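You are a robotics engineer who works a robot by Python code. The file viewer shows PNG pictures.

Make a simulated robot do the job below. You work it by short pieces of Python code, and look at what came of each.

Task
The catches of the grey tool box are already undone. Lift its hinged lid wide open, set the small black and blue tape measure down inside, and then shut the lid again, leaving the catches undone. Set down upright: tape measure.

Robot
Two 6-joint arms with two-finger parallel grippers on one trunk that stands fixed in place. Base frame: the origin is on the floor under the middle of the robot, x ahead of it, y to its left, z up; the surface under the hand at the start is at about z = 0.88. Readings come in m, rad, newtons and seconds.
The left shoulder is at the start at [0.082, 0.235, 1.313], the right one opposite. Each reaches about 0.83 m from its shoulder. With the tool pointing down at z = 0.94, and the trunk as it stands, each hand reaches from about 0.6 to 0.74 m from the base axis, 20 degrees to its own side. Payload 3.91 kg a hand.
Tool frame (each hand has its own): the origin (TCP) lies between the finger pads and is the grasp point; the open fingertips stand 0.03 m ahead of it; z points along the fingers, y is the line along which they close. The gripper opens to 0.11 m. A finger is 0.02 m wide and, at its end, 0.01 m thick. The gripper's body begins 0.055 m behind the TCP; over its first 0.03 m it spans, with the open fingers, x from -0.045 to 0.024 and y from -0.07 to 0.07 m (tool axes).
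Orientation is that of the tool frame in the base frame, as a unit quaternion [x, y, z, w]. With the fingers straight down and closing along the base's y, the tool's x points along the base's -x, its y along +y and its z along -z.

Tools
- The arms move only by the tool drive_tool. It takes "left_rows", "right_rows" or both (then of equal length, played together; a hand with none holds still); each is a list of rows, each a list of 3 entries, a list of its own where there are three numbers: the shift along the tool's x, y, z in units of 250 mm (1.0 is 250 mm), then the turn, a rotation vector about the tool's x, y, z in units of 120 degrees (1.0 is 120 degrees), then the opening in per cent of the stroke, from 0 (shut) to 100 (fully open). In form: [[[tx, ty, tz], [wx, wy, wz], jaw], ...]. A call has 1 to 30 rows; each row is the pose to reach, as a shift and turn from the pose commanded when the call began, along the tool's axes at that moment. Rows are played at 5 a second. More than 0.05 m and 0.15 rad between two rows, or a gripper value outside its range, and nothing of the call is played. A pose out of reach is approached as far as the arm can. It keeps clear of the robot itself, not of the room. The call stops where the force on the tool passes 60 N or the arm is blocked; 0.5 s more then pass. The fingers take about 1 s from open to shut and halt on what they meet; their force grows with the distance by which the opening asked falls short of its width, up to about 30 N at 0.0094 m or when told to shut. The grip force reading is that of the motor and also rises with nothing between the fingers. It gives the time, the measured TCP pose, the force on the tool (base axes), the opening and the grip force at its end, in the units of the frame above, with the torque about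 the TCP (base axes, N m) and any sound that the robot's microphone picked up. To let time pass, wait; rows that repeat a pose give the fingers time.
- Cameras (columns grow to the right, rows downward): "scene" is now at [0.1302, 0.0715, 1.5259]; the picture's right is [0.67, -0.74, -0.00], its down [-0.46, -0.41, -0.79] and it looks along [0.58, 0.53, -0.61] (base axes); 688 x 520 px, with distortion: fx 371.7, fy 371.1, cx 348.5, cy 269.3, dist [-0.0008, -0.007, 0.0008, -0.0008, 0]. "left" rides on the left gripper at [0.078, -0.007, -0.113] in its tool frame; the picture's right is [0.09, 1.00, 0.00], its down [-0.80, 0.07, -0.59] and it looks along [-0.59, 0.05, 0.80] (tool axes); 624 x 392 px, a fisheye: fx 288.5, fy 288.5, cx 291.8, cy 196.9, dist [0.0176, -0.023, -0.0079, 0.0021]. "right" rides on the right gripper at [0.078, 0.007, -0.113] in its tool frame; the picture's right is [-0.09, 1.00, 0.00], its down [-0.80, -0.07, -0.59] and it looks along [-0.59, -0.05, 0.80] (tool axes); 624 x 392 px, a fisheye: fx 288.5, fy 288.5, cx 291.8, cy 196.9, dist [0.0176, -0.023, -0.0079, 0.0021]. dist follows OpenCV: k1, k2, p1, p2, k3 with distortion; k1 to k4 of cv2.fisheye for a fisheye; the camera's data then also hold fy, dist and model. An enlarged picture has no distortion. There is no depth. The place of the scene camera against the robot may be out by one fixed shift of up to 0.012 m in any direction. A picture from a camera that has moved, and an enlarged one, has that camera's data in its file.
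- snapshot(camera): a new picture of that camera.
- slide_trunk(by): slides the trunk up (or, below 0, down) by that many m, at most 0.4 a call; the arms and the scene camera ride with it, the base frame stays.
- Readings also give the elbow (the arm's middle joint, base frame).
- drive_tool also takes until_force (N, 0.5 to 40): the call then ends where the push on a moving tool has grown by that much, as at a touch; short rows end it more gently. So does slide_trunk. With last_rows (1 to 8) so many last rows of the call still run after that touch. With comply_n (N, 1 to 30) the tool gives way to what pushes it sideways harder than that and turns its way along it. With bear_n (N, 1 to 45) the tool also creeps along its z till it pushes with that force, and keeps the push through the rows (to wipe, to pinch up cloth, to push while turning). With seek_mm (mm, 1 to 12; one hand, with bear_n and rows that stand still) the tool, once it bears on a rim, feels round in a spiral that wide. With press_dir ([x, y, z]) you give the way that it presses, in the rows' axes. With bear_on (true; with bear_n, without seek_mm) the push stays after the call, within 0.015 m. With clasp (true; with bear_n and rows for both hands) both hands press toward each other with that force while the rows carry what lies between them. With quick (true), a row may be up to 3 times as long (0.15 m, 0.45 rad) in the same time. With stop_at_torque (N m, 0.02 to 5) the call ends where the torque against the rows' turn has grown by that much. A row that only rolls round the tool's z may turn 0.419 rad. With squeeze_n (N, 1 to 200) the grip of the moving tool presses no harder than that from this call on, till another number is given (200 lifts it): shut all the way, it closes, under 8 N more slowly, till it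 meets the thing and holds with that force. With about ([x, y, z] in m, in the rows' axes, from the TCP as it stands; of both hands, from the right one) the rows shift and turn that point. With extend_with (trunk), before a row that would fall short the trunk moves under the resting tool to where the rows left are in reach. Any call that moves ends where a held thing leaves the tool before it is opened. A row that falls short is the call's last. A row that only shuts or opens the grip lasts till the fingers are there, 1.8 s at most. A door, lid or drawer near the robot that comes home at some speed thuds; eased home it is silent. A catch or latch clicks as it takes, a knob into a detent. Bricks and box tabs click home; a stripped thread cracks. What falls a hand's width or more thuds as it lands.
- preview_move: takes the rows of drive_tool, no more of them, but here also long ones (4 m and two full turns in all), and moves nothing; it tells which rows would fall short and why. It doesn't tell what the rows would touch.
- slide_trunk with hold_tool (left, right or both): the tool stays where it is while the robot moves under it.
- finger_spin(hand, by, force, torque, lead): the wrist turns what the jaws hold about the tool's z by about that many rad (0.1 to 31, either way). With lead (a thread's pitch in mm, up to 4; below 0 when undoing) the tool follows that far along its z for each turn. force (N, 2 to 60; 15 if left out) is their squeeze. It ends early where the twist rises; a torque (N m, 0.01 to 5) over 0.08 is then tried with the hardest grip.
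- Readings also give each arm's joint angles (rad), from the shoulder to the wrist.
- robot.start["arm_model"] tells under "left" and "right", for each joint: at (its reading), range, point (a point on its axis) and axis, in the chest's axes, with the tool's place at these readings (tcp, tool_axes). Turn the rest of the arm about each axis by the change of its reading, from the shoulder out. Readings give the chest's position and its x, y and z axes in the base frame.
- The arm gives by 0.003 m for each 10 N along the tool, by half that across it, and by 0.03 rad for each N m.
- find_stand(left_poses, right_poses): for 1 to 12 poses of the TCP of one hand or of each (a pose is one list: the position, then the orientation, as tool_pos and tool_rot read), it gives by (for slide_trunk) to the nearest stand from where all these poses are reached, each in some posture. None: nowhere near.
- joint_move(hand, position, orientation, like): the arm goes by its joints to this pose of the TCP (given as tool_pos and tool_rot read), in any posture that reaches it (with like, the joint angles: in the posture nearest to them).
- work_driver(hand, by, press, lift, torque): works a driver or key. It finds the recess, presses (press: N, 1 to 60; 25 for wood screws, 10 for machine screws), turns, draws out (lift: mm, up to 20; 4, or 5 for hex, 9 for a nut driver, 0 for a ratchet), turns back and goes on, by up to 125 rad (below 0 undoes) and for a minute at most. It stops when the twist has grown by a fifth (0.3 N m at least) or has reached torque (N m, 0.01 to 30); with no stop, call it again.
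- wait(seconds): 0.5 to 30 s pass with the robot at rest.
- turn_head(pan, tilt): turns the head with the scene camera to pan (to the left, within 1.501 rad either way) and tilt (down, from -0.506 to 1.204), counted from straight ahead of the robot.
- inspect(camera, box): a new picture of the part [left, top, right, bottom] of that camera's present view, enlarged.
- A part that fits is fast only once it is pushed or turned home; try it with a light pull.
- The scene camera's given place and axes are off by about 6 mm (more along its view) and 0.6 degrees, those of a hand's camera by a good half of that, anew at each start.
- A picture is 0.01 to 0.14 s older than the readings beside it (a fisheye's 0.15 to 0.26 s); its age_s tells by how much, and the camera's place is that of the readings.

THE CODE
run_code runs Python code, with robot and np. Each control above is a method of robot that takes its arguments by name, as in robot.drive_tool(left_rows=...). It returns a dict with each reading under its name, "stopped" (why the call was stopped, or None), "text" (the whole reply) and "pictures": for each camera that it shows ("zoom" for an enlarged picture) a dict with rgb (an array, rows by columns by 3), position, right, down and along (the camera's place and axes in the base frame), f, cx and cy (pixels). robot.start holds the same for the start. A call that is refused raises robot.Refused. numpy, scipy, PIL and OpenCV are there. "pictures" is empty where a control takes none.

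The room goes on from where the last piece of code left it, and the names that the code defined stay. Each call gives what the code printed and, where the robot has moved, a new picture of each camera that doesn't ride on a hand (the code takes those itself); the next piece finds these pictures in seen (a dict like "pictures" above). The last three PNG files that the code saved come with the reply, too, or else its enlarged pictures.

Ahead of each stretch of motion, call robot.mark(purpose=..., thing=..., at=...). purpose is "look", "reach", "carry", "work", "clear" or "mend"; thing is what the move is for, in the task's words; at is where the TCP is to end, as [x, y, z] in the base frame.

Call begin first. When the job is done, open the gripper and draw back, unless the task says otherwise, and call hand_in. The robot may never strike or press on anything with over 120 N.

Request:
begin()

```text
The code runs in /workdir/runs/start0.
time_s: 0.0
left_tool_pos: [0.3667, 0.4266, 1.4027]
left_tool_rot: [0.001, 1.0, -0.001, -0.001]
left_ft_force: [-0.4, 0.5, 0.5]
left_wrist_torque: [-0.05, -0.01, 0.0]
left_finger_gap: 0.11
left_gripper_force: 0.0
left_joint angles: [0.143, 2.456, 0.0, 1.768, 2.464, -1.553, 0.161]
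left_elbow: [0.0733, 0.4564, 1.5876]
right_tool_pos: [0.5945, 0.0968, 1.3955]
right_tool_rot: [0.0, 1.0, 0.0, -0.001]
right_ft_force: [-0.6, -0.3, 0.4]
right_wrist_torque: [-0.02, 0.0, -0.01]
right_finger_gap: 0.1101
right_gripper_force: 0.1
right_joint angles: [2.107, -0.15, 0.0, 0.084, 0.483, -2.011, 0.6]
right_elbow: [0.3627, -0.0511, 1.4797]
trunk travel left (down, up): [-0.808, 0.132]
chest position: [0.0052, 0.0038, 1.3121]
chest axes: [[1.0, 0.0002, -0.0037], [-0.0002, 1.0, -0.0025], [0.0037, 0.0025, 1.0]]
head pan, tilt: [0.737, 0.656]
at 0 s; pictures: scene
```

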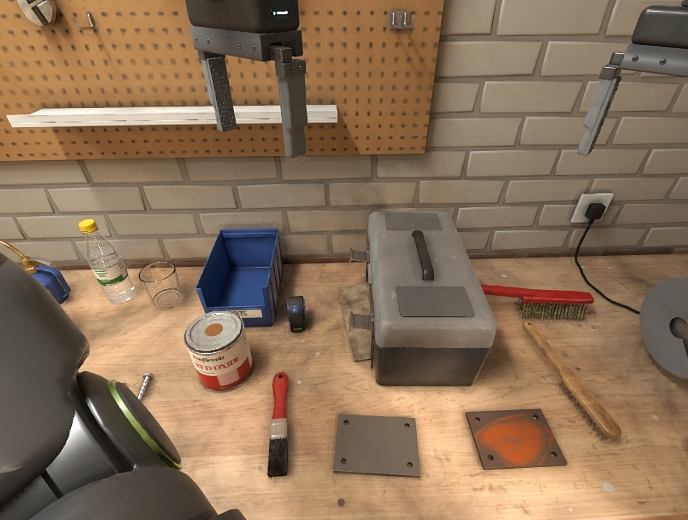

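```python
import numpy as np, json
from PIL import Image
st=robot.start
print(st.keys())
for k,v in st.items():
    if k not in('pictures','text'): print(k,v)
p=st['pictures']['scene']
print({k:v for k,v in p.items() if k!='rgb'})
L=robot.snapshot(camera='left'); R=robot.snapshot(camera='right')
Image.fromarray(L['pictures']['left']['rgb']).resize((1248,784),Image.LANCZOS).save('l.png')
Image.fromarray(R['pictures']['right']['rgb']).resize((1248,784),Image.LANCZOS).save('r.png')
z=robot.inspect(camera='scene',box=[270,190,530,410])
Image.fromarray(z['pictures']['zoom']['rgb']).save('z.png')
print({k:v for k,v in z['pictures']['zoom'].items() if k!='rgb'}, z['pictures']['zoom']['rgb'].shape)
print({k:v for k,v in L['pictures']['left'].items() if k!='rgb'})
print({k:v for k,v in R['pictures']['right'].items() if k!='rgb'})
```

```text
dict_keys(['stopped', 'text', 'time_s', 'left_tool_pos', 'left_tool_rot', 'left_ft_force', 'left_wrist_torque', 'left_finger_gap', 'left_gripper_force', 'left_joint angles', 'left_elbow', 'right_tool_pos', 'right_tool_rot', 'right_ft_force', 'right_wrist_torque', 'right_finger_gap', 'right_gripper_force', 'right_joint angles', 'right_elbow', 'trunk travel left (down, up)', 'chest position', 'chest axes', 'head pan, tilt', 'pictures', 'arm_model'])
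stopped None
time_s 0.0
left_tool_pos [0.3667, 0.4266, 1.4027]
left_tool_rot [0.001, 1.0, -0.001, -0.001]
left_ft_force [-0.4, 0.5, 0.5]
left_wrist_torque [-0.05, -0.01, 0.0]
left_finger_gap 0.11
left_gripper_force 0.0
left_joint angles [0.143, 2.456, 0.0, 1.768, 2.464, -1.553, 0.161]
left_elbow [0.0733, 0.4564, 1.5876]
right_tool_pos [0.5945, 0.0968, 1.3955]
right_tool_rot [0.0, 1.0, 0.0, -0.001]
right_ft_force [-0.6, -0.3, 0.4]
right_wrist_torque [-0.02, 0.0, -0.01]
right_finger_gap 0.1101
right_gripper_force 0.1
right_joint angles [2.107, -0.15, 0.0, 0.084, 0.483, -2.011, 0.6]
right_elbow [0.3627, -0.0511, 1.4797]
trunk travel left (down, up) [-0.808, 0.132]
chest position [0.0052, 0.0038, 1.3121]
chest axes [[1.0, 0.0002, -0.0037], [-0.0002, 1.0, -0.0025], [0.0037, 0.0025, 1.0]]
head pan, tilt [0.737, 0.656]
arm_model {'left': {'at': [0.14294, 2.45603, 0.0, 1.76819, 2.46423, -1.55264, 0.15987], 'range': [[-1.15192, 2.96706], [-0.40143, 2.56563], [0.0, 0.0], [0.03491, 2.51327], [-2.86234, 2.86234], [-2.00713, 2.00713], [-3.00197, 3.00197]], 'point': [[0.0751, 0.1617, 0.0009], [0.0776, 0.2316, 0.0012], [0.0684, 0.2981, 0.082], [0.0668, 0.4523, 0.2734], [0.1606, 0.4499, 0.2879], [0.3552, 0.4185, 0.2856], [0.3556, 0.4187, 0.2306]], 'axis': [[0.0009, -0.9683, -0.2498], [0.9893, -0.0356, 0.1417], [0.0, 0.0, 0.0], [0.117, 0.7736, -0.6227], [-0.9872, 0.159, 0.012], [-0.1591, -0.9873, -0.0052], [-0.0068, -0.0041, 1.0]], 'slides': [False, False, False, False, False, False, False], 'tcp': [0.3565, 0.4193, 0.0956], 'tool_axes': [[-1.0, -0.0001, -0.0068], [-0.0002, 1.0, 0.0041], [0.0068, 0.0041, -1.0]]}, 'right': {'at': [2.10679, -0.15045, 0.0, 0.08395, 0.48398, -2.01044, 0.59952], 'range': [[-1.15192, 2.96706], [-0.40143, 2.56563], [0.0, 0.0], [0.03491, 2.51327], [-2.86234, 2.86234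], [-2.00713, 2.00713], [-3.00197, 3.00197]], 'point': [[0.0751, -0.1683, 0.0], [0.0899, -0.2319, 0.0253], [0.1729, -0.1801, 0.0634], [0.3563, -0.0551, 0.1691], [0.437, -0.0112, 0.1932], [0.5838, 0.0892, 0.2784], [0.5841, 0.0894, 0.2234]], 'axis': [[-0.0009, -0.9695, 0.245], [0.5138, -0.2106, -0.8317], [0.0, 0.0, 0.0], [0.3336, -0.844, 0.4198], [0.7445, 0.5091, 0.4319], [0.5644, -0.8255, 0.0002], [0.0058, 0.0038, -1.0]], 'slides': [False, False, False, False, False, False, False], 'tcp': [0.5849, 0.0899, 0.0884], 'tool_axes': [[-1.0, -0.0002, -0.0058], [-0.0002, 1.0, 0.0038], [0.0058, 0.0038, -1.0]]}}
{'position': array([0.1302, 0.0715, 1.5259]), 'right': array([ 6.717e-01, -7.408e-01, -6.000e-04]), 'down': array([-0.4553, -0.4122, -0.7892]), 'along': array([ 0.5844,  0.5304, -0.6142]), 'f': 371.7, 'cx': 348.5, 'cy': 269.3, 'fy': 371.1, 'dist': array([-0.0008, -0.007 ,  0.0008, -0.0008,  0.    ]), 'model': 'radial', 'age_s': 0.016}
{'position': array([0.1302, 0.0715, 1.5259]), 'right': array([ 6.717e-01, -7.408e-01, -6.000e-04]), 'down': array([-0.4553, -0.4122, -0.7892]), 'along': array([ 0.5844,  0.5304, -0.6142]), 'f': 869.1, 'cx': 222.9, 'cy': 186.2, 'age_s': 0.016} (516, 688, 3)
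{'position': array([0.2887, 0.42  , 1.5174]), 'right': array([-0.088 ,  0.9961, -0.0021]), 'down': array([0.8014, 0.0721, 0.5938]), 'along': array([ 0.5916,  0.0506, -0.8046]), 'f': 288.5, 'cx': 291.8, 'cy': 196.9, 'fy': 288.5, 'dist': array([ 0.0176, -0.023 , -0.0079,  0.0021]), 'model': 'fisheye', 'age_s': 0.179}
{'position': array([0.5165, 0.1051, 1.5096]), 'right': array([ 0.0888,  0.9961, -0.0018]), 'down': array([ 0.8017, -0.0705,  0.5934]), 'along': array([ 0.5909, -0.0541, -0.8049]), 'f': 288.5, 'cx': 291.8, 'cy': 196.9, 'fy': 288.5, 'dist': array([ 0.0176, -0.023 , -0.0079,  0.0021]), 'model': 'fisheye', 'age_s': 0.199}
at 0 s; pictures: l.png, r.png, z.png
```

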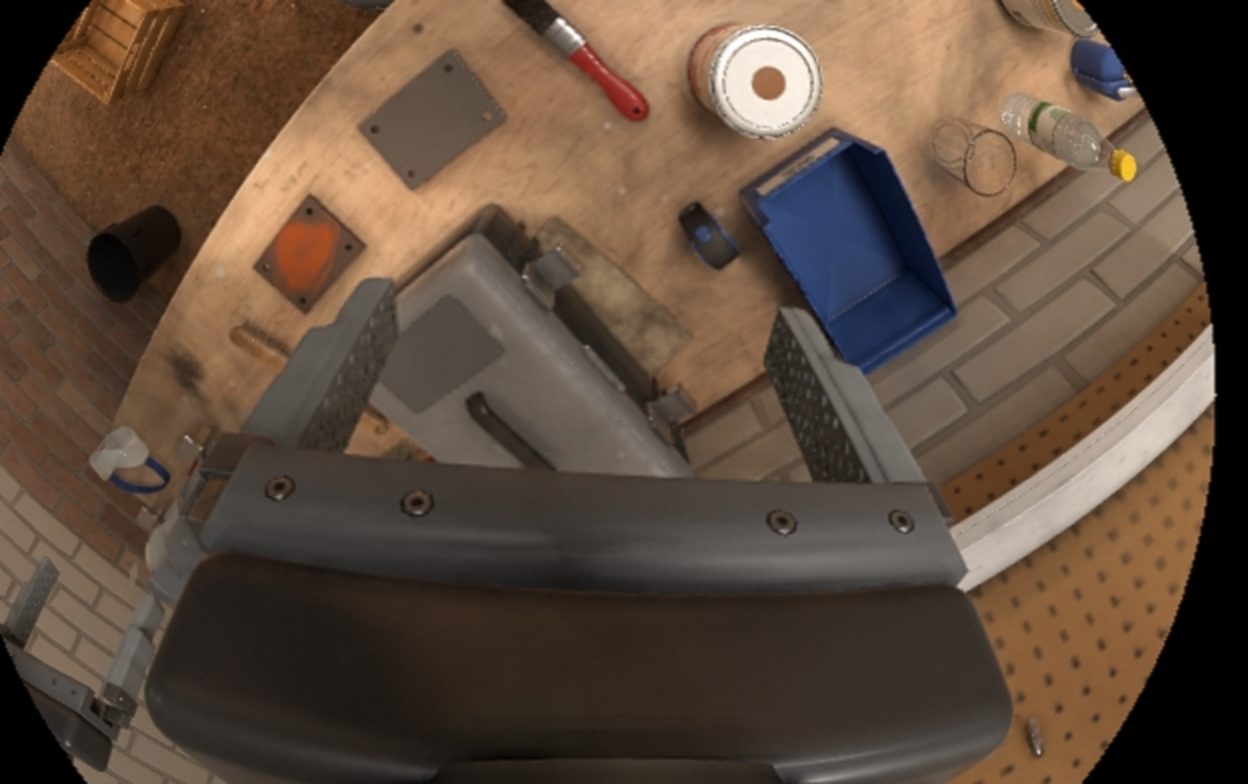

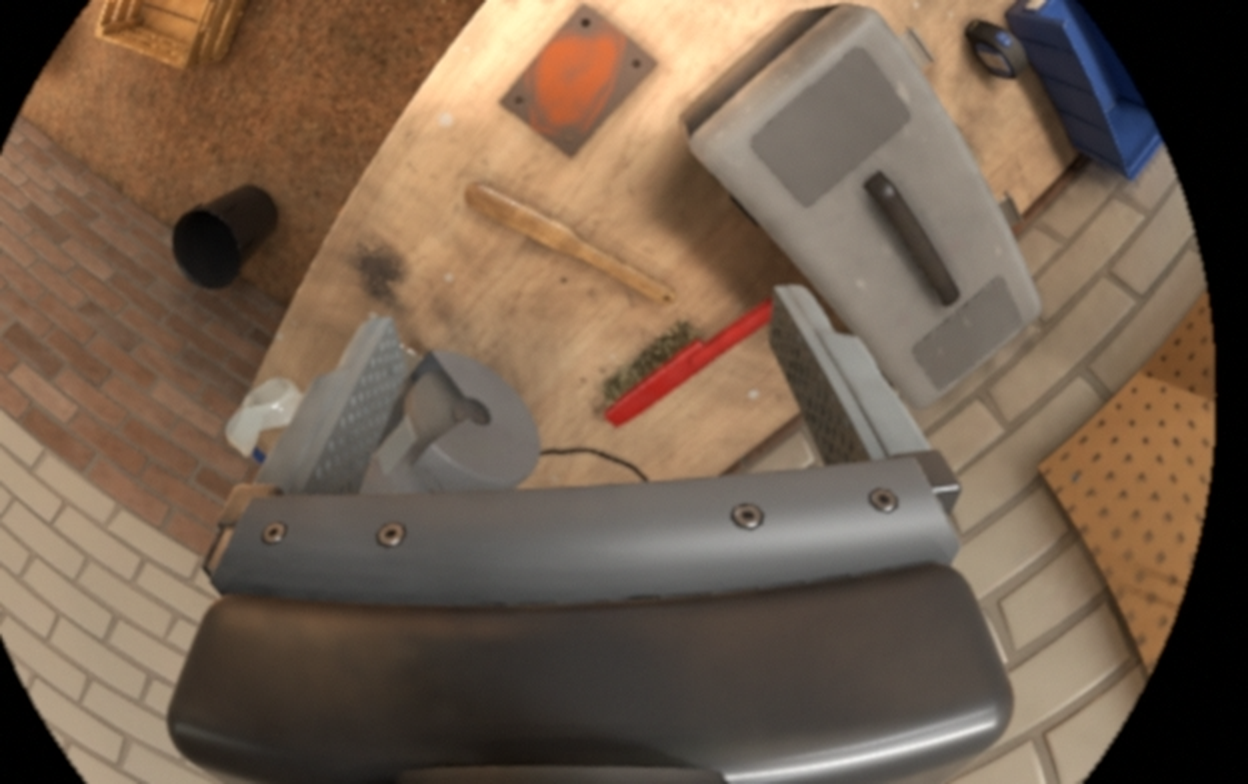

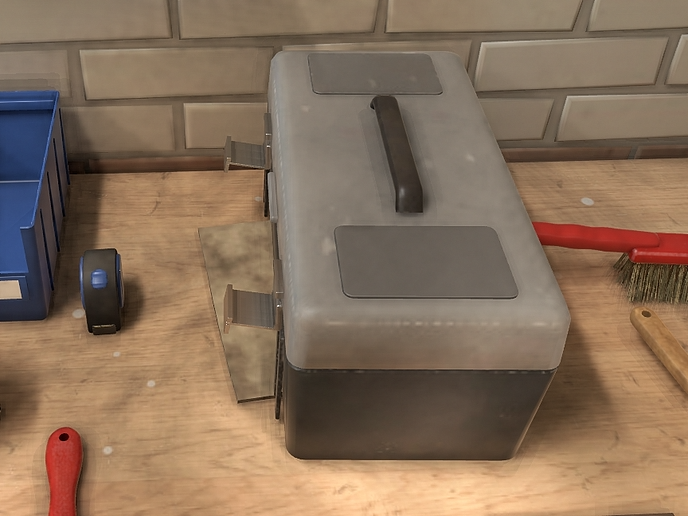

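```python
import cv2
from scipy.spatial.transform import Rotation as Rot
def ray(p,u,v):
    m=p.get('model')
    f=p['f']; fy=p.get('fy',f)
    K=np.array([[f,0,p['cx']],[0,fy,p['cy']],[0,0,1.]])
    pt=np.array([[[u,v]]],float)
    if m=='fisheye':
        x,y=(u-p['cx'])/f,(v-p['cy'])/fy
        td=np.hypot(x,y); k=p['dist']; t=td
        for i in range(30):
            t=td/(1+k[0]*t**2+k[1]*t**4+k[2]*t**6+k[3]*t**8)
        d=np.array([np.sin(t)*x/max(td,1e-9),np.sin(t)*y/max(td,1e-9),np.cos(t)])
    elif m=='radial':
        x,y=cv2.undistortPoints(pt,K,np.array(p['dist'],float))[0,0]; d=np.array([x,y,1])
    else:
        d=np.array([(u-p['cx'])/f,(v-p['cy'])/fy,1])
    w=d[0]*np.array(p['right'])+d[1]*np.array(p['down'])+d[2]*np.array(p['along'])
    return np.array(p['position'],float),w/np.linalg.norm(w)
def onz(p,u,v,z):
    o,d=ray(p,u,v); return o+d*(z-o[2])/d[2]
def proj(p,X):
    X=np.array(X,float)-p['position']
    c=np.array([X@p['right'],X@p['down'],X@p['along']])
    f=p['f']; fy=p.get('fy',f); m=p.get('model')
    if m=='fisheye':
        r=np.hypot(c[0],c[1]); t=np.arctan2(r,c[2]); k=p['dist']
        td=t*(1+k[0]*t**2+k[1]*t**4+k[2]*t**6+k[3]*t**8)
        return np.array([p['cx']+f*td*c[0]/r,p['cy']+fy*td*c[1]/r])
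    x,y=c[0]/c[2],c[1]/c[2]
    if m=='radial':
        k1,k2,p1,p2,k3=p['dist']; r2=x*x+y*y; s=1+k1*r2+k2*r2**2+k3*r2**3
        x,y=x*s+2*p1*x*y+p2*(r2+2*x*x), y*s+p1*(r2+2*y*y)+2*p2*x*y
    return np.array([p['cx']+f*x,p['cy']+fy*y])
def tri(*obs):
    A=np.zeros((3,3));b=np.zeros(3);rs=[]
    for p,u,v in obs:
        o,d=ray(p,u,v);M=np.eye(3)-np.outer(d,d);A+=M;b+=M@o;rs.append((o,M))
    X=np.linalg.solve(A,b)
    return X,[round(float(np.linalg.norm(M@(X-o))),4) for o,M in rs]
def zoom(cam,box,name=None):
    z=robot.inspect(camera=cam,box=box)['pictures']['zoom']
    if name: Image.fromarray(z['rgb']).save(name)
    return z
np.set_printoptions(precision=4,suppress=True)
S0=st['pictures']['scene'];L0=L['pictures']['left'];R0=R['pictures']['right'];Z0=z['pictures']['zoom']
zs=zoom('scene',[335,230,415,390],'a.png')
zl=zoom('left',[220,85,380,250],'b.png')
zr=zoom('right',[330,0,540,215],'c.png')
for q in (zs,zl,zr): print(q['rgb'].shape,{k:v for k,v in q.items() if k!='rgb'})
```

```text
(516, 688, 3) {'position': array([0.1302, 0.0715, 1.5259]), 'right': array([ 0.6717, -0.7408, -0.0006]), 'down': array([-0.4553, -0.4122, -0.7892]), 'along': array([ 0.5844,  0.5304, -0.6142]), 'f': 1197.0, 'cx': 258.5, 'cy': 126.8, 'age_s': 0.016}
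(624, 624, 3) {'position': array([0.2887, 0.42  , 1.5174]), 'right': array([-0.088 ,  0.9961, -0.0021]), 'down': array([0.8014, 0.0721, 0.5938]), 'along': array([ 0.5916,  0.0506, -0.8046]), 'f': 1017.4, 'cx': 278.7, 'cy': 428.7, 'age_s': 0.179}
(624, 624, 3) {'position': array([0.5165, 0.1051, 1.5096]), 'right': array([ 0.0888,  0.9961, -0.0018]), 'down': array([ 0.8017, -0.0705,  0.5934]), 'along': array([ 0.5909, -0.0541, -0.8049]), 'f': 279.8, 'cx': 23.8, 'cy': 599.9, 'age_s': 0.199}
at 0 s; pictures: a.png, b.png, c.png
```

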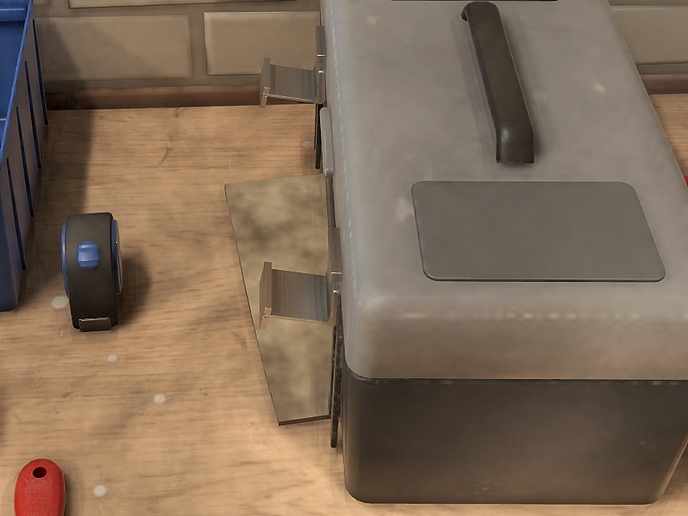

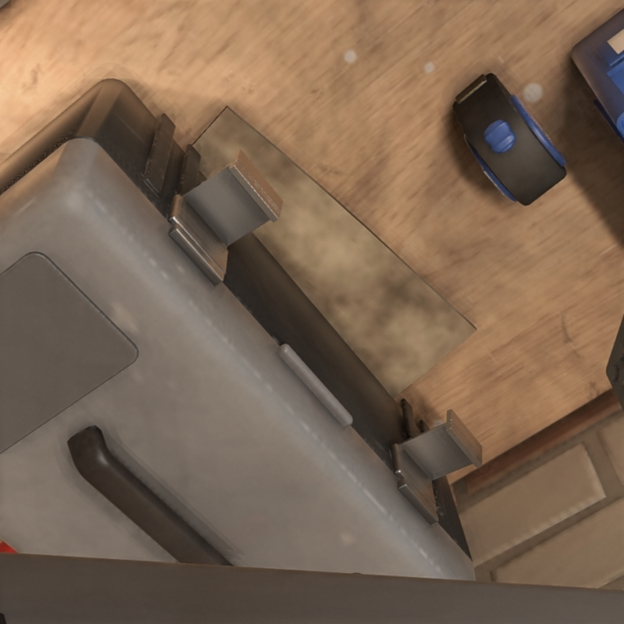

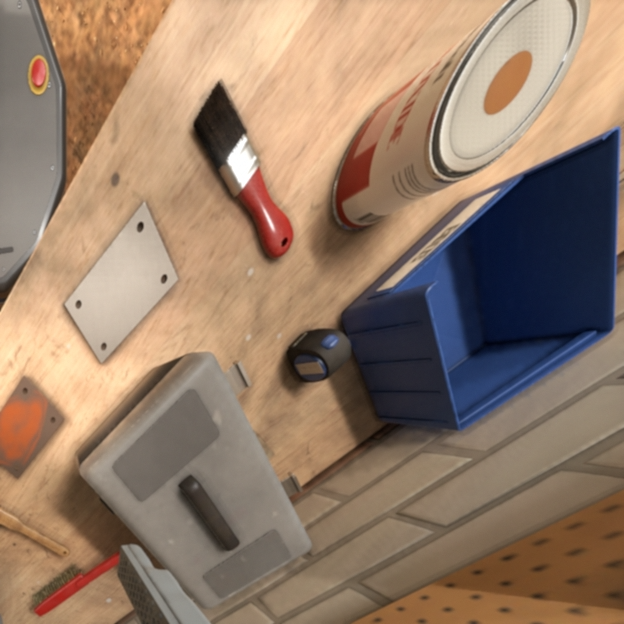

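```python
zs2=zoom('scene',[355,195,505,345],'a.png')
zl2=zoom('left',[170,95,350,245],'b.png')
zr2=zoom('right',[335,0,530,210],None)
zr3=zoom('right',[400,60,530,210],'c.png')
for q in (zs2,zl2,zr2,zr3): print(q['rgb'].shape,q['f'],q['cx'],q['cy'])
```

```text
(516, 688, 3) 1275.2 63.8 255.7
(624, 624, 3) 914.8 429.0 409.5
(624, 624, 3) 464.8 -70.4 585.0
(624, 624, 3) 738.2 -290.5 552.6
at 0 s; pictures: a.png, b.png, c.png
```

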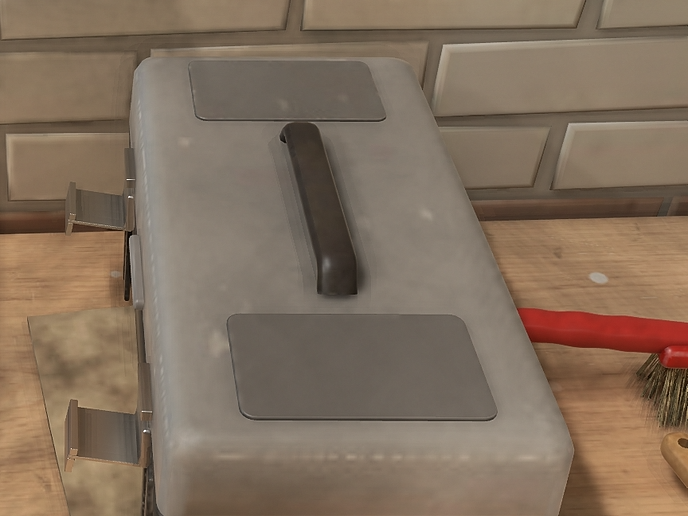

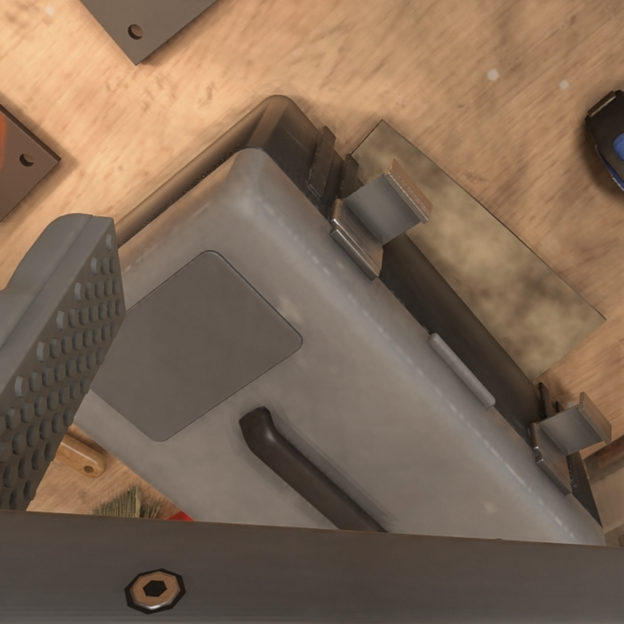

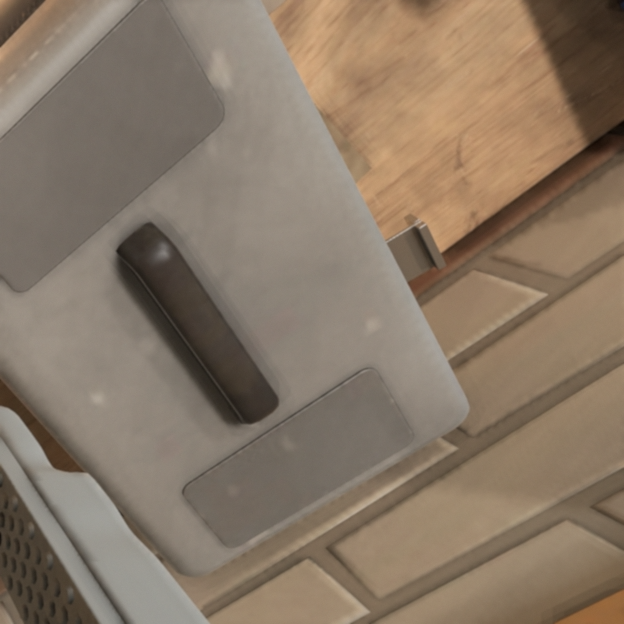

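```python
def T(name,*o):
    X,e=tri(*o); print(name,X,e); return X
T('spot1',(zs,160,398),(zl,350,56));T('spot2',(zs,112,358),(zl,429,68));T('spot3',(zs,59,302),(zl,533,91))
a=T('plate far-left',(zs2,230,317),(zl2,301,341),(zr3,224,114))
b=T('plate far-right',(zs2,464,317),(zl2,161,440),(zr3,20,291))
c=T('plate near-left',(zs2,243,417),(zl2,211,252))
T('far plate near-left',(zs2,197,119),(zr3,372,369));T('far plate near-right',(zs2,385,120),(zr3,184,491))
T('far plate far-left',(zs2,189,62),(zr3,413,438));T('far plate far-right',(zs2,366,62),(zr3,232,546))
T('handle footL',(zs2,319,293),(zl2,265,407),(zr3,152,223));T('handle footR',(zs2,356,293),(zl2,240,422),(zr3,117,250))
T('lip near',(zs,328,175),(zl,284,346));T('lip far',(zs,324,108),(zl,351,424))
T('catch near a',(zs,261,329),(zl,241,152));T('catch near b',(zs,261,272),(zl,282,205));
T('catch far a',(zs,261,107),(zl,451,410));T('catch far b',(zs,261,67),(zl,482,450));
T('paper c1',(zs,280,423),(zl,227,106));T('paper c2',(zs,224,185),(zl,476,328))
T('tape btn',(zs,88,253),(zl,499,135))
T('tape hook',(zs,95,322),(zl,472,88))
```

```text
spot1 [0.4733 0.4772 0.8812] [0.0032, 0.0032]
spot2 [0.4753 0.5267 0.8826] [0.0026, 0.0026]
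spot3 [0.4826 0.5923 0.8869] [0.0031, 0.0031]
plate far-left [0.585  0.367  1.0631] [0.0057, 0.005, 0.001]
plate far-right [0.6711 0.275  1.0604] [0.01, 0.0071, 0.0034]
plate near-left [0.5332 0.3172 1.0576] [0.0036, 0.0036]
far plate near-left [0.7321 0.4972 1.0728] [0.0003, 0.0003]
far plate near-right [0.8088 0.4012 1.0782] [0.002, 0.002]
far plate far-left [0.7817 0.542  1.0776] [0.0009, 0.0009]
far plate far-right [0.8531 0.4436 1.0866] [0.0009, 0.0009]
handle footL [0.6373 0.3441 1.061 ] [0.0067, 0.0055, 0.0018]
handle footR [0.6506 0.3281 1.0612] [0.0069, 0.0057, 0.0016]
lip near [0.6074 0.4479 1.0097] [0.0051, 0.0051]
lip far [0.658  0.4939 1.0134] [0.0055, 0.0055]
catch near a [0.5067 0.4152 0.9674] [0.0034, 0.0034]
catch near b [0.5318 0.4398 0.981 ] [0.005, 0.005]
catch far a [0.6694 0.5641 0.973 ] [0.0052, 0.0052]
catch far b [0.6921 0.5865 0.9867] [0.0069, 0.0069]
paper c1 [0.512  0.4037 0.8801] [0.004, 0.004]
paper c2 [0.6539 0.5905 0.8895] [0.005, 0.005]
tape btn [0.4902 0.5612 0.9506] [0.0036, 0.0036]
tape hook [0.4825 0.5525 0.8941] [0.0036, 0.0036]
at 0 s; pictures: none, as the robot has not moved
```

```python
from PIL import ImageDraw
def pose(r,h='left'):
    return np.array(r[h+'_tool_pos'],float),Rot.from_quat(r[h+'_tool_rot']).as_matrix()
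def overlay(p,polys,name,scale=1,col=(0,255,0)):
    im=Image.fromarray(p['rgb'])
    if scale!=1: im=im.resize((int(im.width*scale),int(im.height*scale)),Image.LANCZOS)
    d=ImageDraw.Draw(im)
    for P in polys:
        q=[tuple((proj(p,X)+0.5)*scale-0.5) for X in P]
        if len(q)==1: d.ellipse([q[0][0]-2,q[0][1]-2,q[0][0]+2,q[0][1]+2],outline=(255,0,0))
        else: d.line(q,fill=col,width=1)
    im.save(name)
def fingers(P,Rm,gap):
    out=[]
    for s in(-1,1):
        y=s*gap/2
        out.append([P+Rm@np.array(v) for v in [(-.01,y,-.03),(-.01,y,.03),(.01,y,.03),(.01,y,-.03)]])
        out.append([P+Rm@np.array(v) for v in [(-.01,y,.03),(-.01,y+s*.01,.03),(.01,y+s*.01,.03),(.01,y,.03)]])
    return out
Pl,Rl=pose(st);Pr,Rr=pose(st,'right')
zf=zoom('scene',[170,0,340,170]);overlay(zf,fingers(Pl,Rl,.11),'a.png',1.5)
zf2=zoom('scene',[540,20,688,170]);overlay(zf2,fingers(Pr,Rr,.11),'b.png',1.5)
ze=zoom('scene',[340,275,505,400],'c.png')
```

```text
at 0 s; pictures: a.png, b.png, c.png
```

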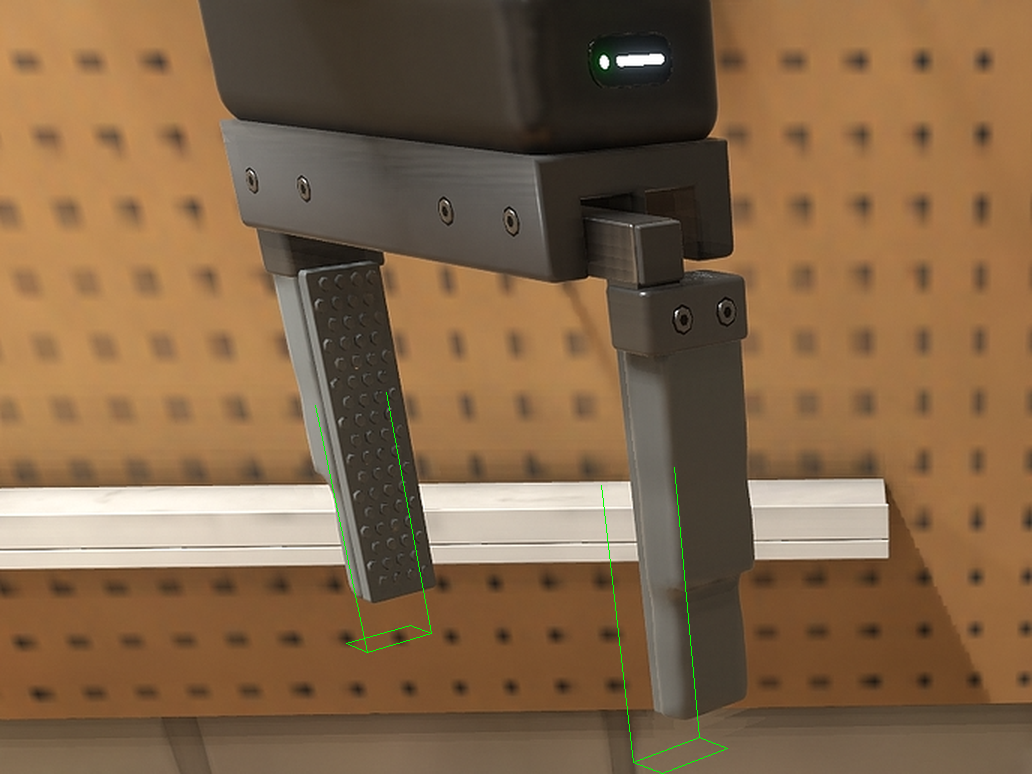

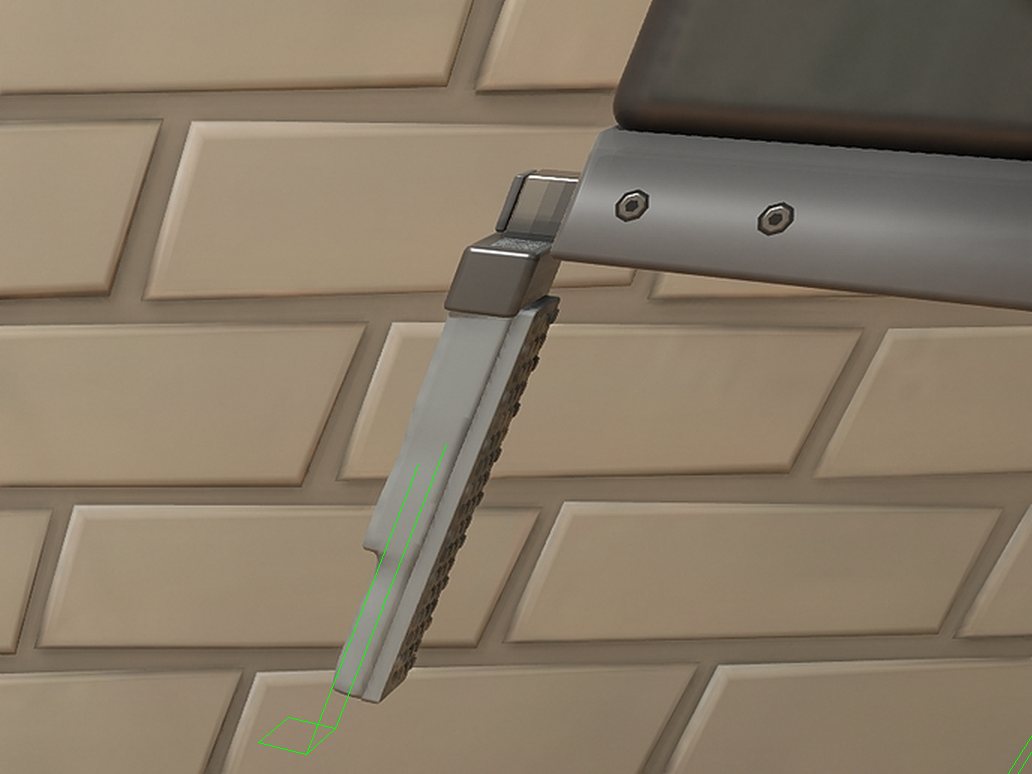

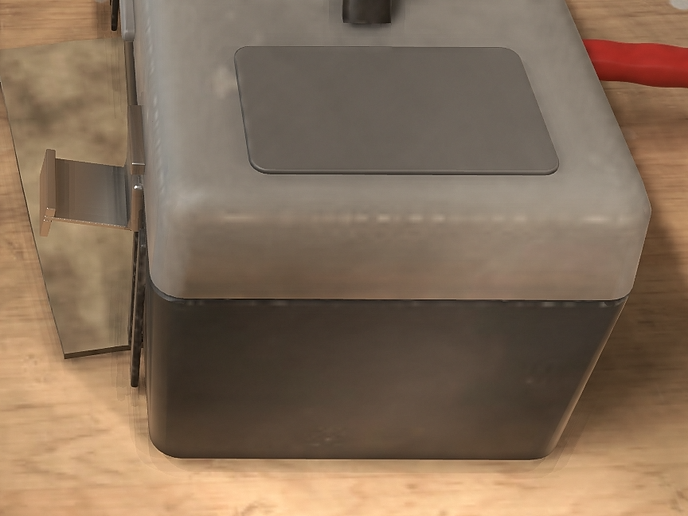

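```python
zla=zoom('left',[130,120,230,240]);overlay(zla,fingers(Pl,Rl,.11),'a.png',1.5)
zlb=zoom('left',[365,135,475,255]);overlay(zlb,fingers(Pl,Rl,.11),'b.png',1.5)
zra=zoom('right',[120,120,480,260]);overlay(zra,fingers(Pr,Rr,.11),'c.png',2)
```

```text
at 0 s; pictures: a.png, b.png, c.png
```

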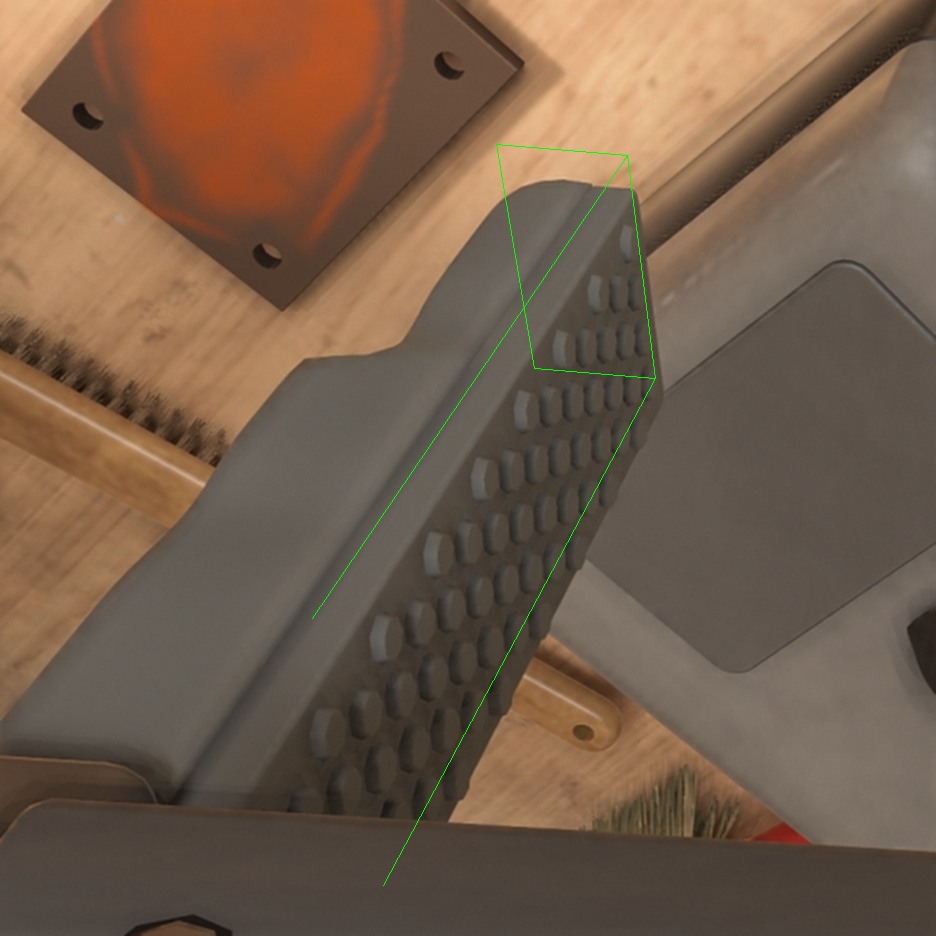

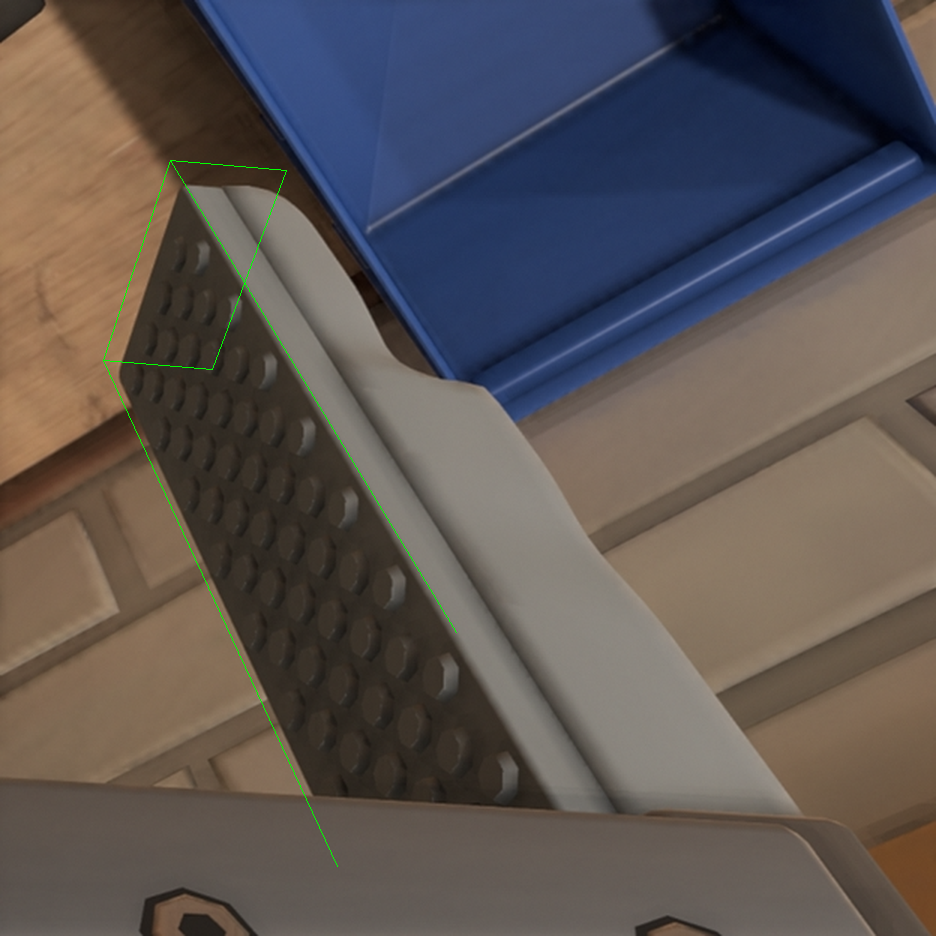

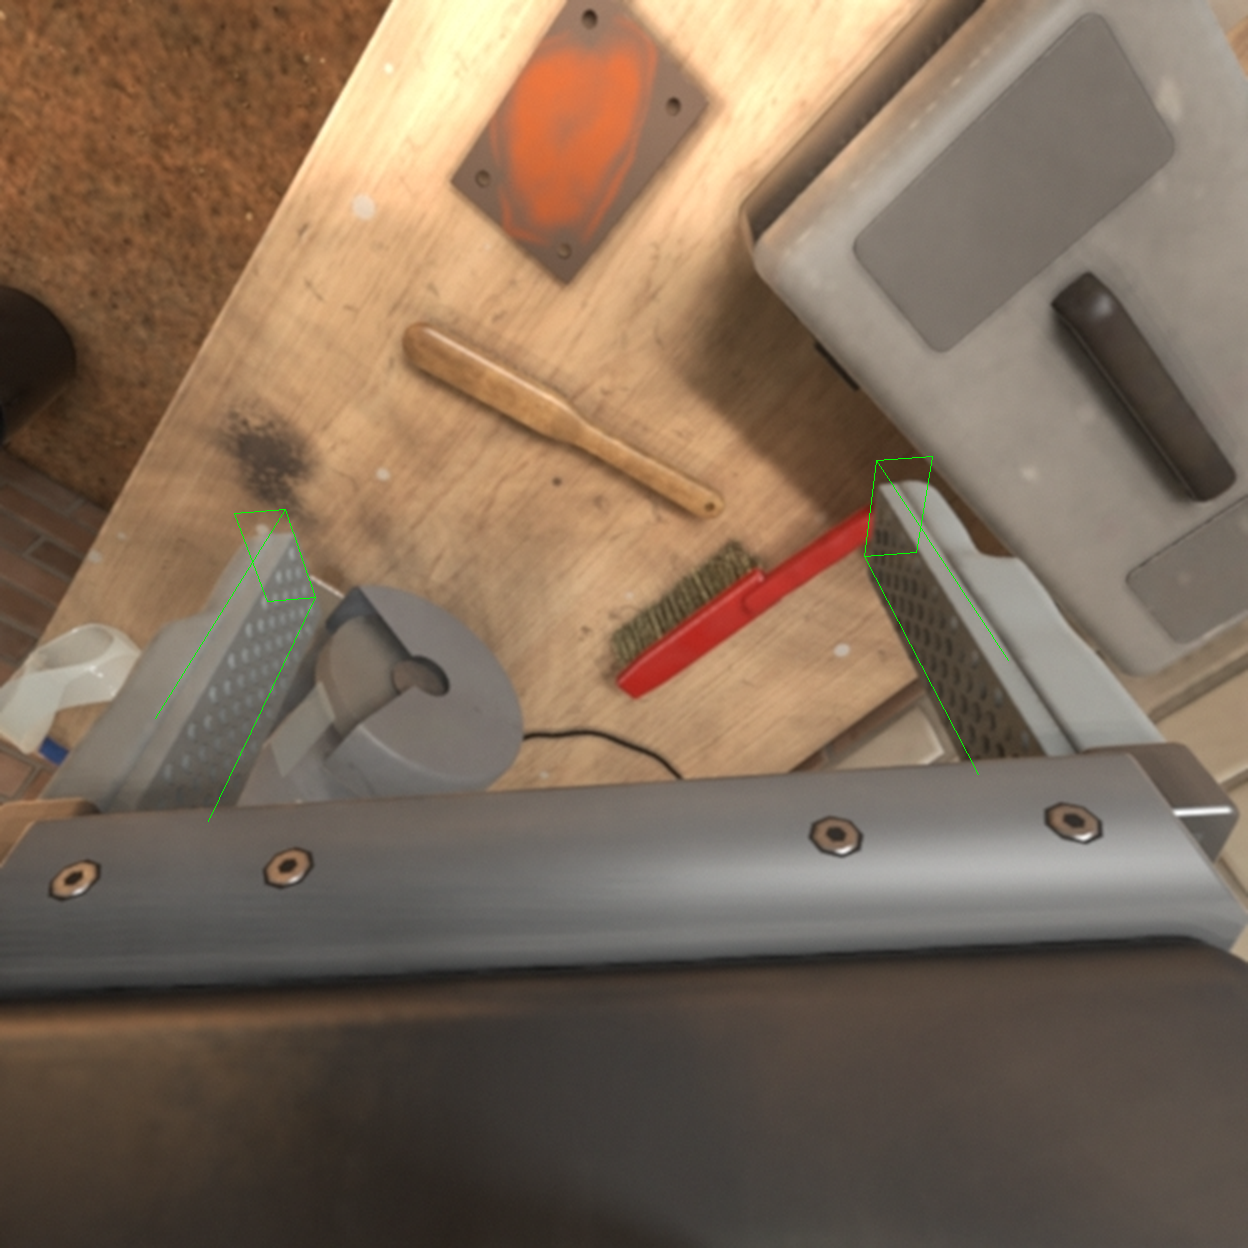

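```python
ps=zoom('scene',[325,370,625,510],'a.png')
pl=zoom('left',[115,5,335,165],'b.png')
pr=zoom('right',[210,0,350,110],'c.png')
for q in (ps,pl,pr): print(q['rgb'].shape,q['f'])
```

```text
(516, 688, 3) 845.6
(624, 624, 3) 596.1
(624, 624, 3) 1053.1
at 0 s; pictures: a.png, b.png, c.png
```

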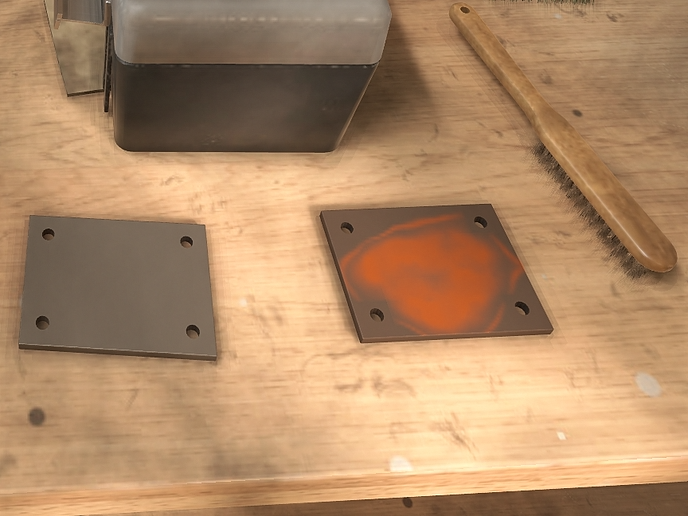

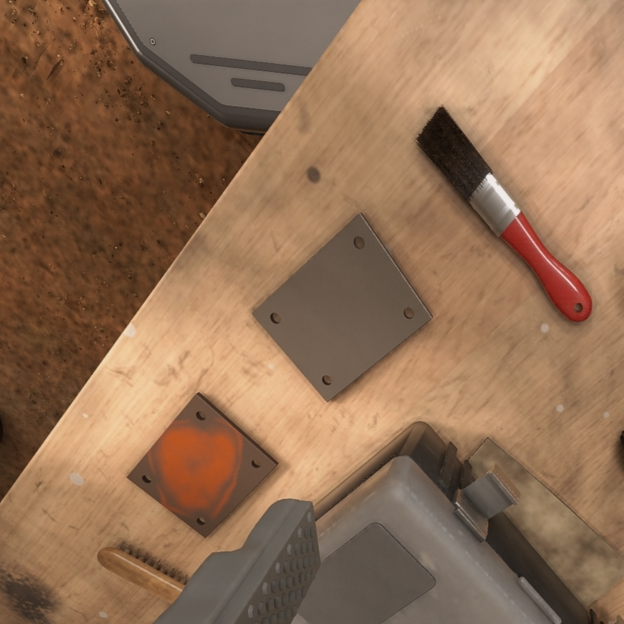

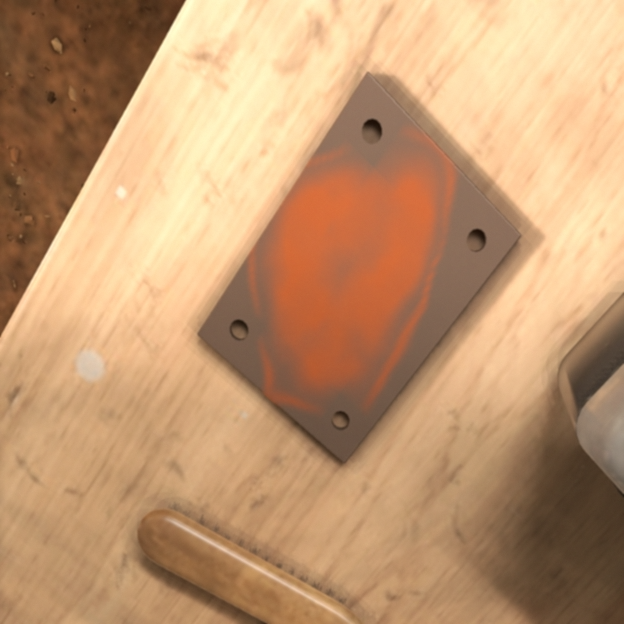

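```python
from scipy.optimize import least_squares
# observation: (cam id, picture, u, v)
def tag(c,*ps_):
    for p_ in ps_: p_['cam']=c
tag('S',S0,Z0,zs,zs2,zf,zf2,ze,ps);tag('L',L0,zl,zl2,zla,zlb,pl);tag('R',R0,zr,zr2,zr3,zra,pr)
pts={
'g1':[(ps,48,234),(pl,409,313),(zr,164,279)],'g2':[(ps,186,241.5),(pl,327,380),(zr,104,347)],
'g3':[(ps,42,322.5),(pl,359,243),(zr,140,227)],'g4':[(ps,193,331),(pl,275,318),(zr,79,304)],
'o1':[(ps,346.5,228),(pl,256,464),(pr,476.5,240)],'o2':[(ps,480.5,222),(pl,201,521),(pr,340.5,420)],
'o3':[(ps,376.5,314.5),(pl,200.5,415),(pr,372,131)],'o4':[(ps,521.5,308),(pl,147,479),(pr,239,329.5)],
't_dark':[(ps,36.5,416),(pl,313,174),(zr,115,179)],'t_w1':[(ps,648,384),(pl,76,479),(pr,90,366)],'t_w2':[(ps,561,436),(pl,85,415),(pr,121,192)],
't_s1':[(zs,160,398.5),(zl,350,56.5),(zr,248,340)],'t_s2':[(zs,112,358),(zl,429.5,68),(zr,279,337)],'t_s3':[(zs,59,302),(zl,533,91.5)],
't_s4':[(zs,100,490),(pl,544.5,328),(zr,250,272)],
'brushhole':[(zs,39.5,472),(pl,578.5,308),(zr,285,242)],
'wb':[(ps,465,9),(zla,583/1.5,732/1.5),(zra,710/2,506/2)],
'l_fl':[(zs2,230,317),(zl2,301,341),(zr3,224,114)],'l_fr':[(zs2,464,317),(zl2,161,440),(zr3,20,291)],
'l_nl':[(zs2,243,417),(zl2,211,252),(zra,1094/2,14/2)],'l_nr':[(zs2,495,417),(zra,855/2,247/2)],
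'l_2nl':[(zs2,197,119),(zr3,372,369)],'l_2nr':[(zs2,385,120),(zr3,184,491)],'l_2fl':[(zs2,190,62),(zr3,413,438)],'l_2fr':[(zs2,365,62),(zr3,232,546)],
'hL':[(zs2,319,293),(zl2,265,407),(zr3,152,223)],'hR':[(zs2,356,293),(zl2,240,422),(zr3,117,250)],
'btn':[(zs,88,253),(zl,499,135),(zr,330,341)],
'paper2':[(zs,224,185),(zl,476,328)],'paper1':[(zs,280,423),(zl,227,106)],
}
tips=[(zf,370/1.5,601/1.5,'l',1,1),(zf,436/1.5,585/1.5,'l',-1,1),(zf,655/1.5,708/1.5,'l',1,-1),
(zf2,380/1.5,702/1.5,'r',1,1),(zf2,412/1.5,672/1.5,'r',-1,1),
(zla,637/1.5,189/1.5,'l',1,-1),(zla,664/1.5,398/1.5,'l',-1,-1),(zlb,186/1.5,186/1.5,'l',1,1),(zlb,119/1.5,376/1.5,'l',-1,1),
(zra,291/2,533/2,'r',1,-1),(zra,881/2,486/2,'r',1,1)]
def corr(p,c):
    # c: shift and rotation in the camera's own axes
    M=np.array([p['right'],p['down'],p['along']],float).T
    M2=M@Rot.from_rotvec(c[3:]).as_matrix()
    q=dict(p);q['position']=np.array(p['position'])+M@c[:3];q['right'],q['down'],q['along']=M2.T
    return q
def solve(pts,tips,verbose=True):
    names=list(pts)
    X0=np.array([tri(*pts[n])[0] for n in names])
    def unpack(x): return {'S':x[0:6],'L':x[6:12],'R':x[12:18]},x[18:23],x[23:].reshape(-1,3)
    def res(x):
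        C,e,X=unpack(x);r=[]
        r+=list(C['S'][:3]/0.007)+list(C['S'][3:]/0.008)
        for k in 'LR': r+=list(C[k][:3]/0.002)+list(C[k][3:]/0.004)
        r+=[(e[0]-.03)/.004,(e[1]-.01)/.001,(e[2]-.88)/.005,(e[4]-0.055)/0.001]
        for n,Xn in zip(names,X):
            for p,u,v in pts[n]:
                q=corr(p,C[p['cam']]);o,d=ray(q,u,v);w=Xn-o;w/=np.linalg.norm(w)
                r+=list(np.cross(w,d)/0.0015)
            if n.startswith('t_'): r.append((Xn[2]-e[2])/.0005)
            if n.startswith('l_'): r.append((Xn[2]-e[3])/.001)
        for p,u,v,h,sx,sy in tips:
            P_,R_=(Pl,Rl) if h=='l' else (Pr,Rr)
            Xn=P_+R_@np.array([sx*e[1],sy*e[4],e[0]])
            q=corr(p,C[p['cam']]);o,d=ray(q,u,v)
            r+=list(np.cross(Xn-o,d)/0.0008)
        return np.array(r)
    x0=np.r_[np.zeros(18),.03,.01,.88,1.06,.055,X0.ravel()]
    s=least_squares(res,x0,loss='soft_l1')
    C,e,X=unpack(s.x)
    if verbose:
        print(s.cost,C,e)
        for n,Xn in zip(names,X): print(n,Xn,tri(*[(corr(p,C[p['cam']]),u,v) for p,u,v in pts[n]])[1])
    return C,e,dict(zip(names,X))
CAL,ee,XX=solve(pts,tips)
def cc(p): return corr(p,CAL[p['cam']])
```

```text
18.781812522748396 {'S': array([-0.0048,  0.0059,  0.0156, -0.0012, -0.0035, -0.0019]), 'L': array([-0.0011, -0.0015, -0.0017, -0.0017, -0.0001,  0.0036]), 'R': array([-0.0008, -0.0029, -0.002 ,  0.0026, -0.0013, -0.0009])} [0.0291 0.0096 0.8795 1.0594 0.0556]
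g1 [0.3924 0.324  0.8875] [0.0001, 0.0001, 0.0001]
g2 [0.4607 0.2405 0.8871] [0.0002, 0.0004, 0.0004]
g3 [0.3397 0.2809 0.8876] [0.0003, 0.0004, 0.0004]
g4 [0.4075 0.1974 0.8889] [0.0004, 0.0001, 0.0004]
o1 [0.5555 0.1535 0.8871] [0.0002, 0.0004, 0.0002]
o2 [0.6315 0.0774 0.887 ] [0.0002, 0.0002, 0.0001]
o3 [0.5073 0.1054 0.8876] [0.0003, 0.0005, 0.0003]
o4 [0.5838 0.0293 0.8869] [0.0, 0.0001, 0.0001]
t_dark [0.294  0.2439 0.8796] [0.0004, 0.0002, 0.0005]
t_w1 [ 0.5944 -0.0543  0.8795] [0.0001, 0.0004, 0.0004]
t_w2 [ 0.5202 -0.0201  0.8795] [0.0, 0.0002, 0.0002]
t_s1 [0.471  0.4787 0.8794] [0.0005, 0.0012, 0.0014]
t_s2 [0.4731 0.5284 0.8795] [0.0005, 0.0005, 0.0005]
t_s3 [0.4819 0.5955 0.8795] [0.0001, 0.0001]
t_s4 [0.3955 0.4538 0.8795] [0.0003, 0.0004, 0.0004]
brushhole [0.3733 0.4827 0.8947] [0.0004, 0.0004, 0.0004]
wb [0.8151 0.1719 0.9207] [0.0003, 0.0003, 0.0001]
l_fl [0.5804 0.3682 1.0601] [0.0002, 0.0001, 0.0003]
l_fr [0.6645 0.2769 1.059 ] [0.0026, 0.0018, 0.0012]
l_nl [0.5263 0.3189 1.0596] [0.0011, 0.001, 0.0003]
l_nr [0.6096 0.2269 1.0592] [0.0002, 0.0002]
l_2nl [0.7331 0.5078 1.0591] [0.0002, 0.0002]
l_2nr [0.8162 0.4144 1.0592] [0.0005, 0.0005]
l_2fl [0.787  0.5567 1.0595] [0.0004, 0.0004]
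l_2fr [0.8694 0.4641 1.0597] [0.0002, 0.0002]
hL [0.6321 0.3455 1.0587] [0.0003, 0.0002, 0.0002]
hR [0.6453 0.3295 1.0588] [0.0004, 0.0003, 0.0004]
btn [0.489  0.5639 0.9433] [0.0005, 0.0003, 0.0005]
paper2 [0.6514 0.5927 0.8848] [0.0, 0.0]
paper1 [0.5068 0.4047 0.8821] [0.0004, 0.0004]
at 0 s; pictures: none, as the robot has not moved
```

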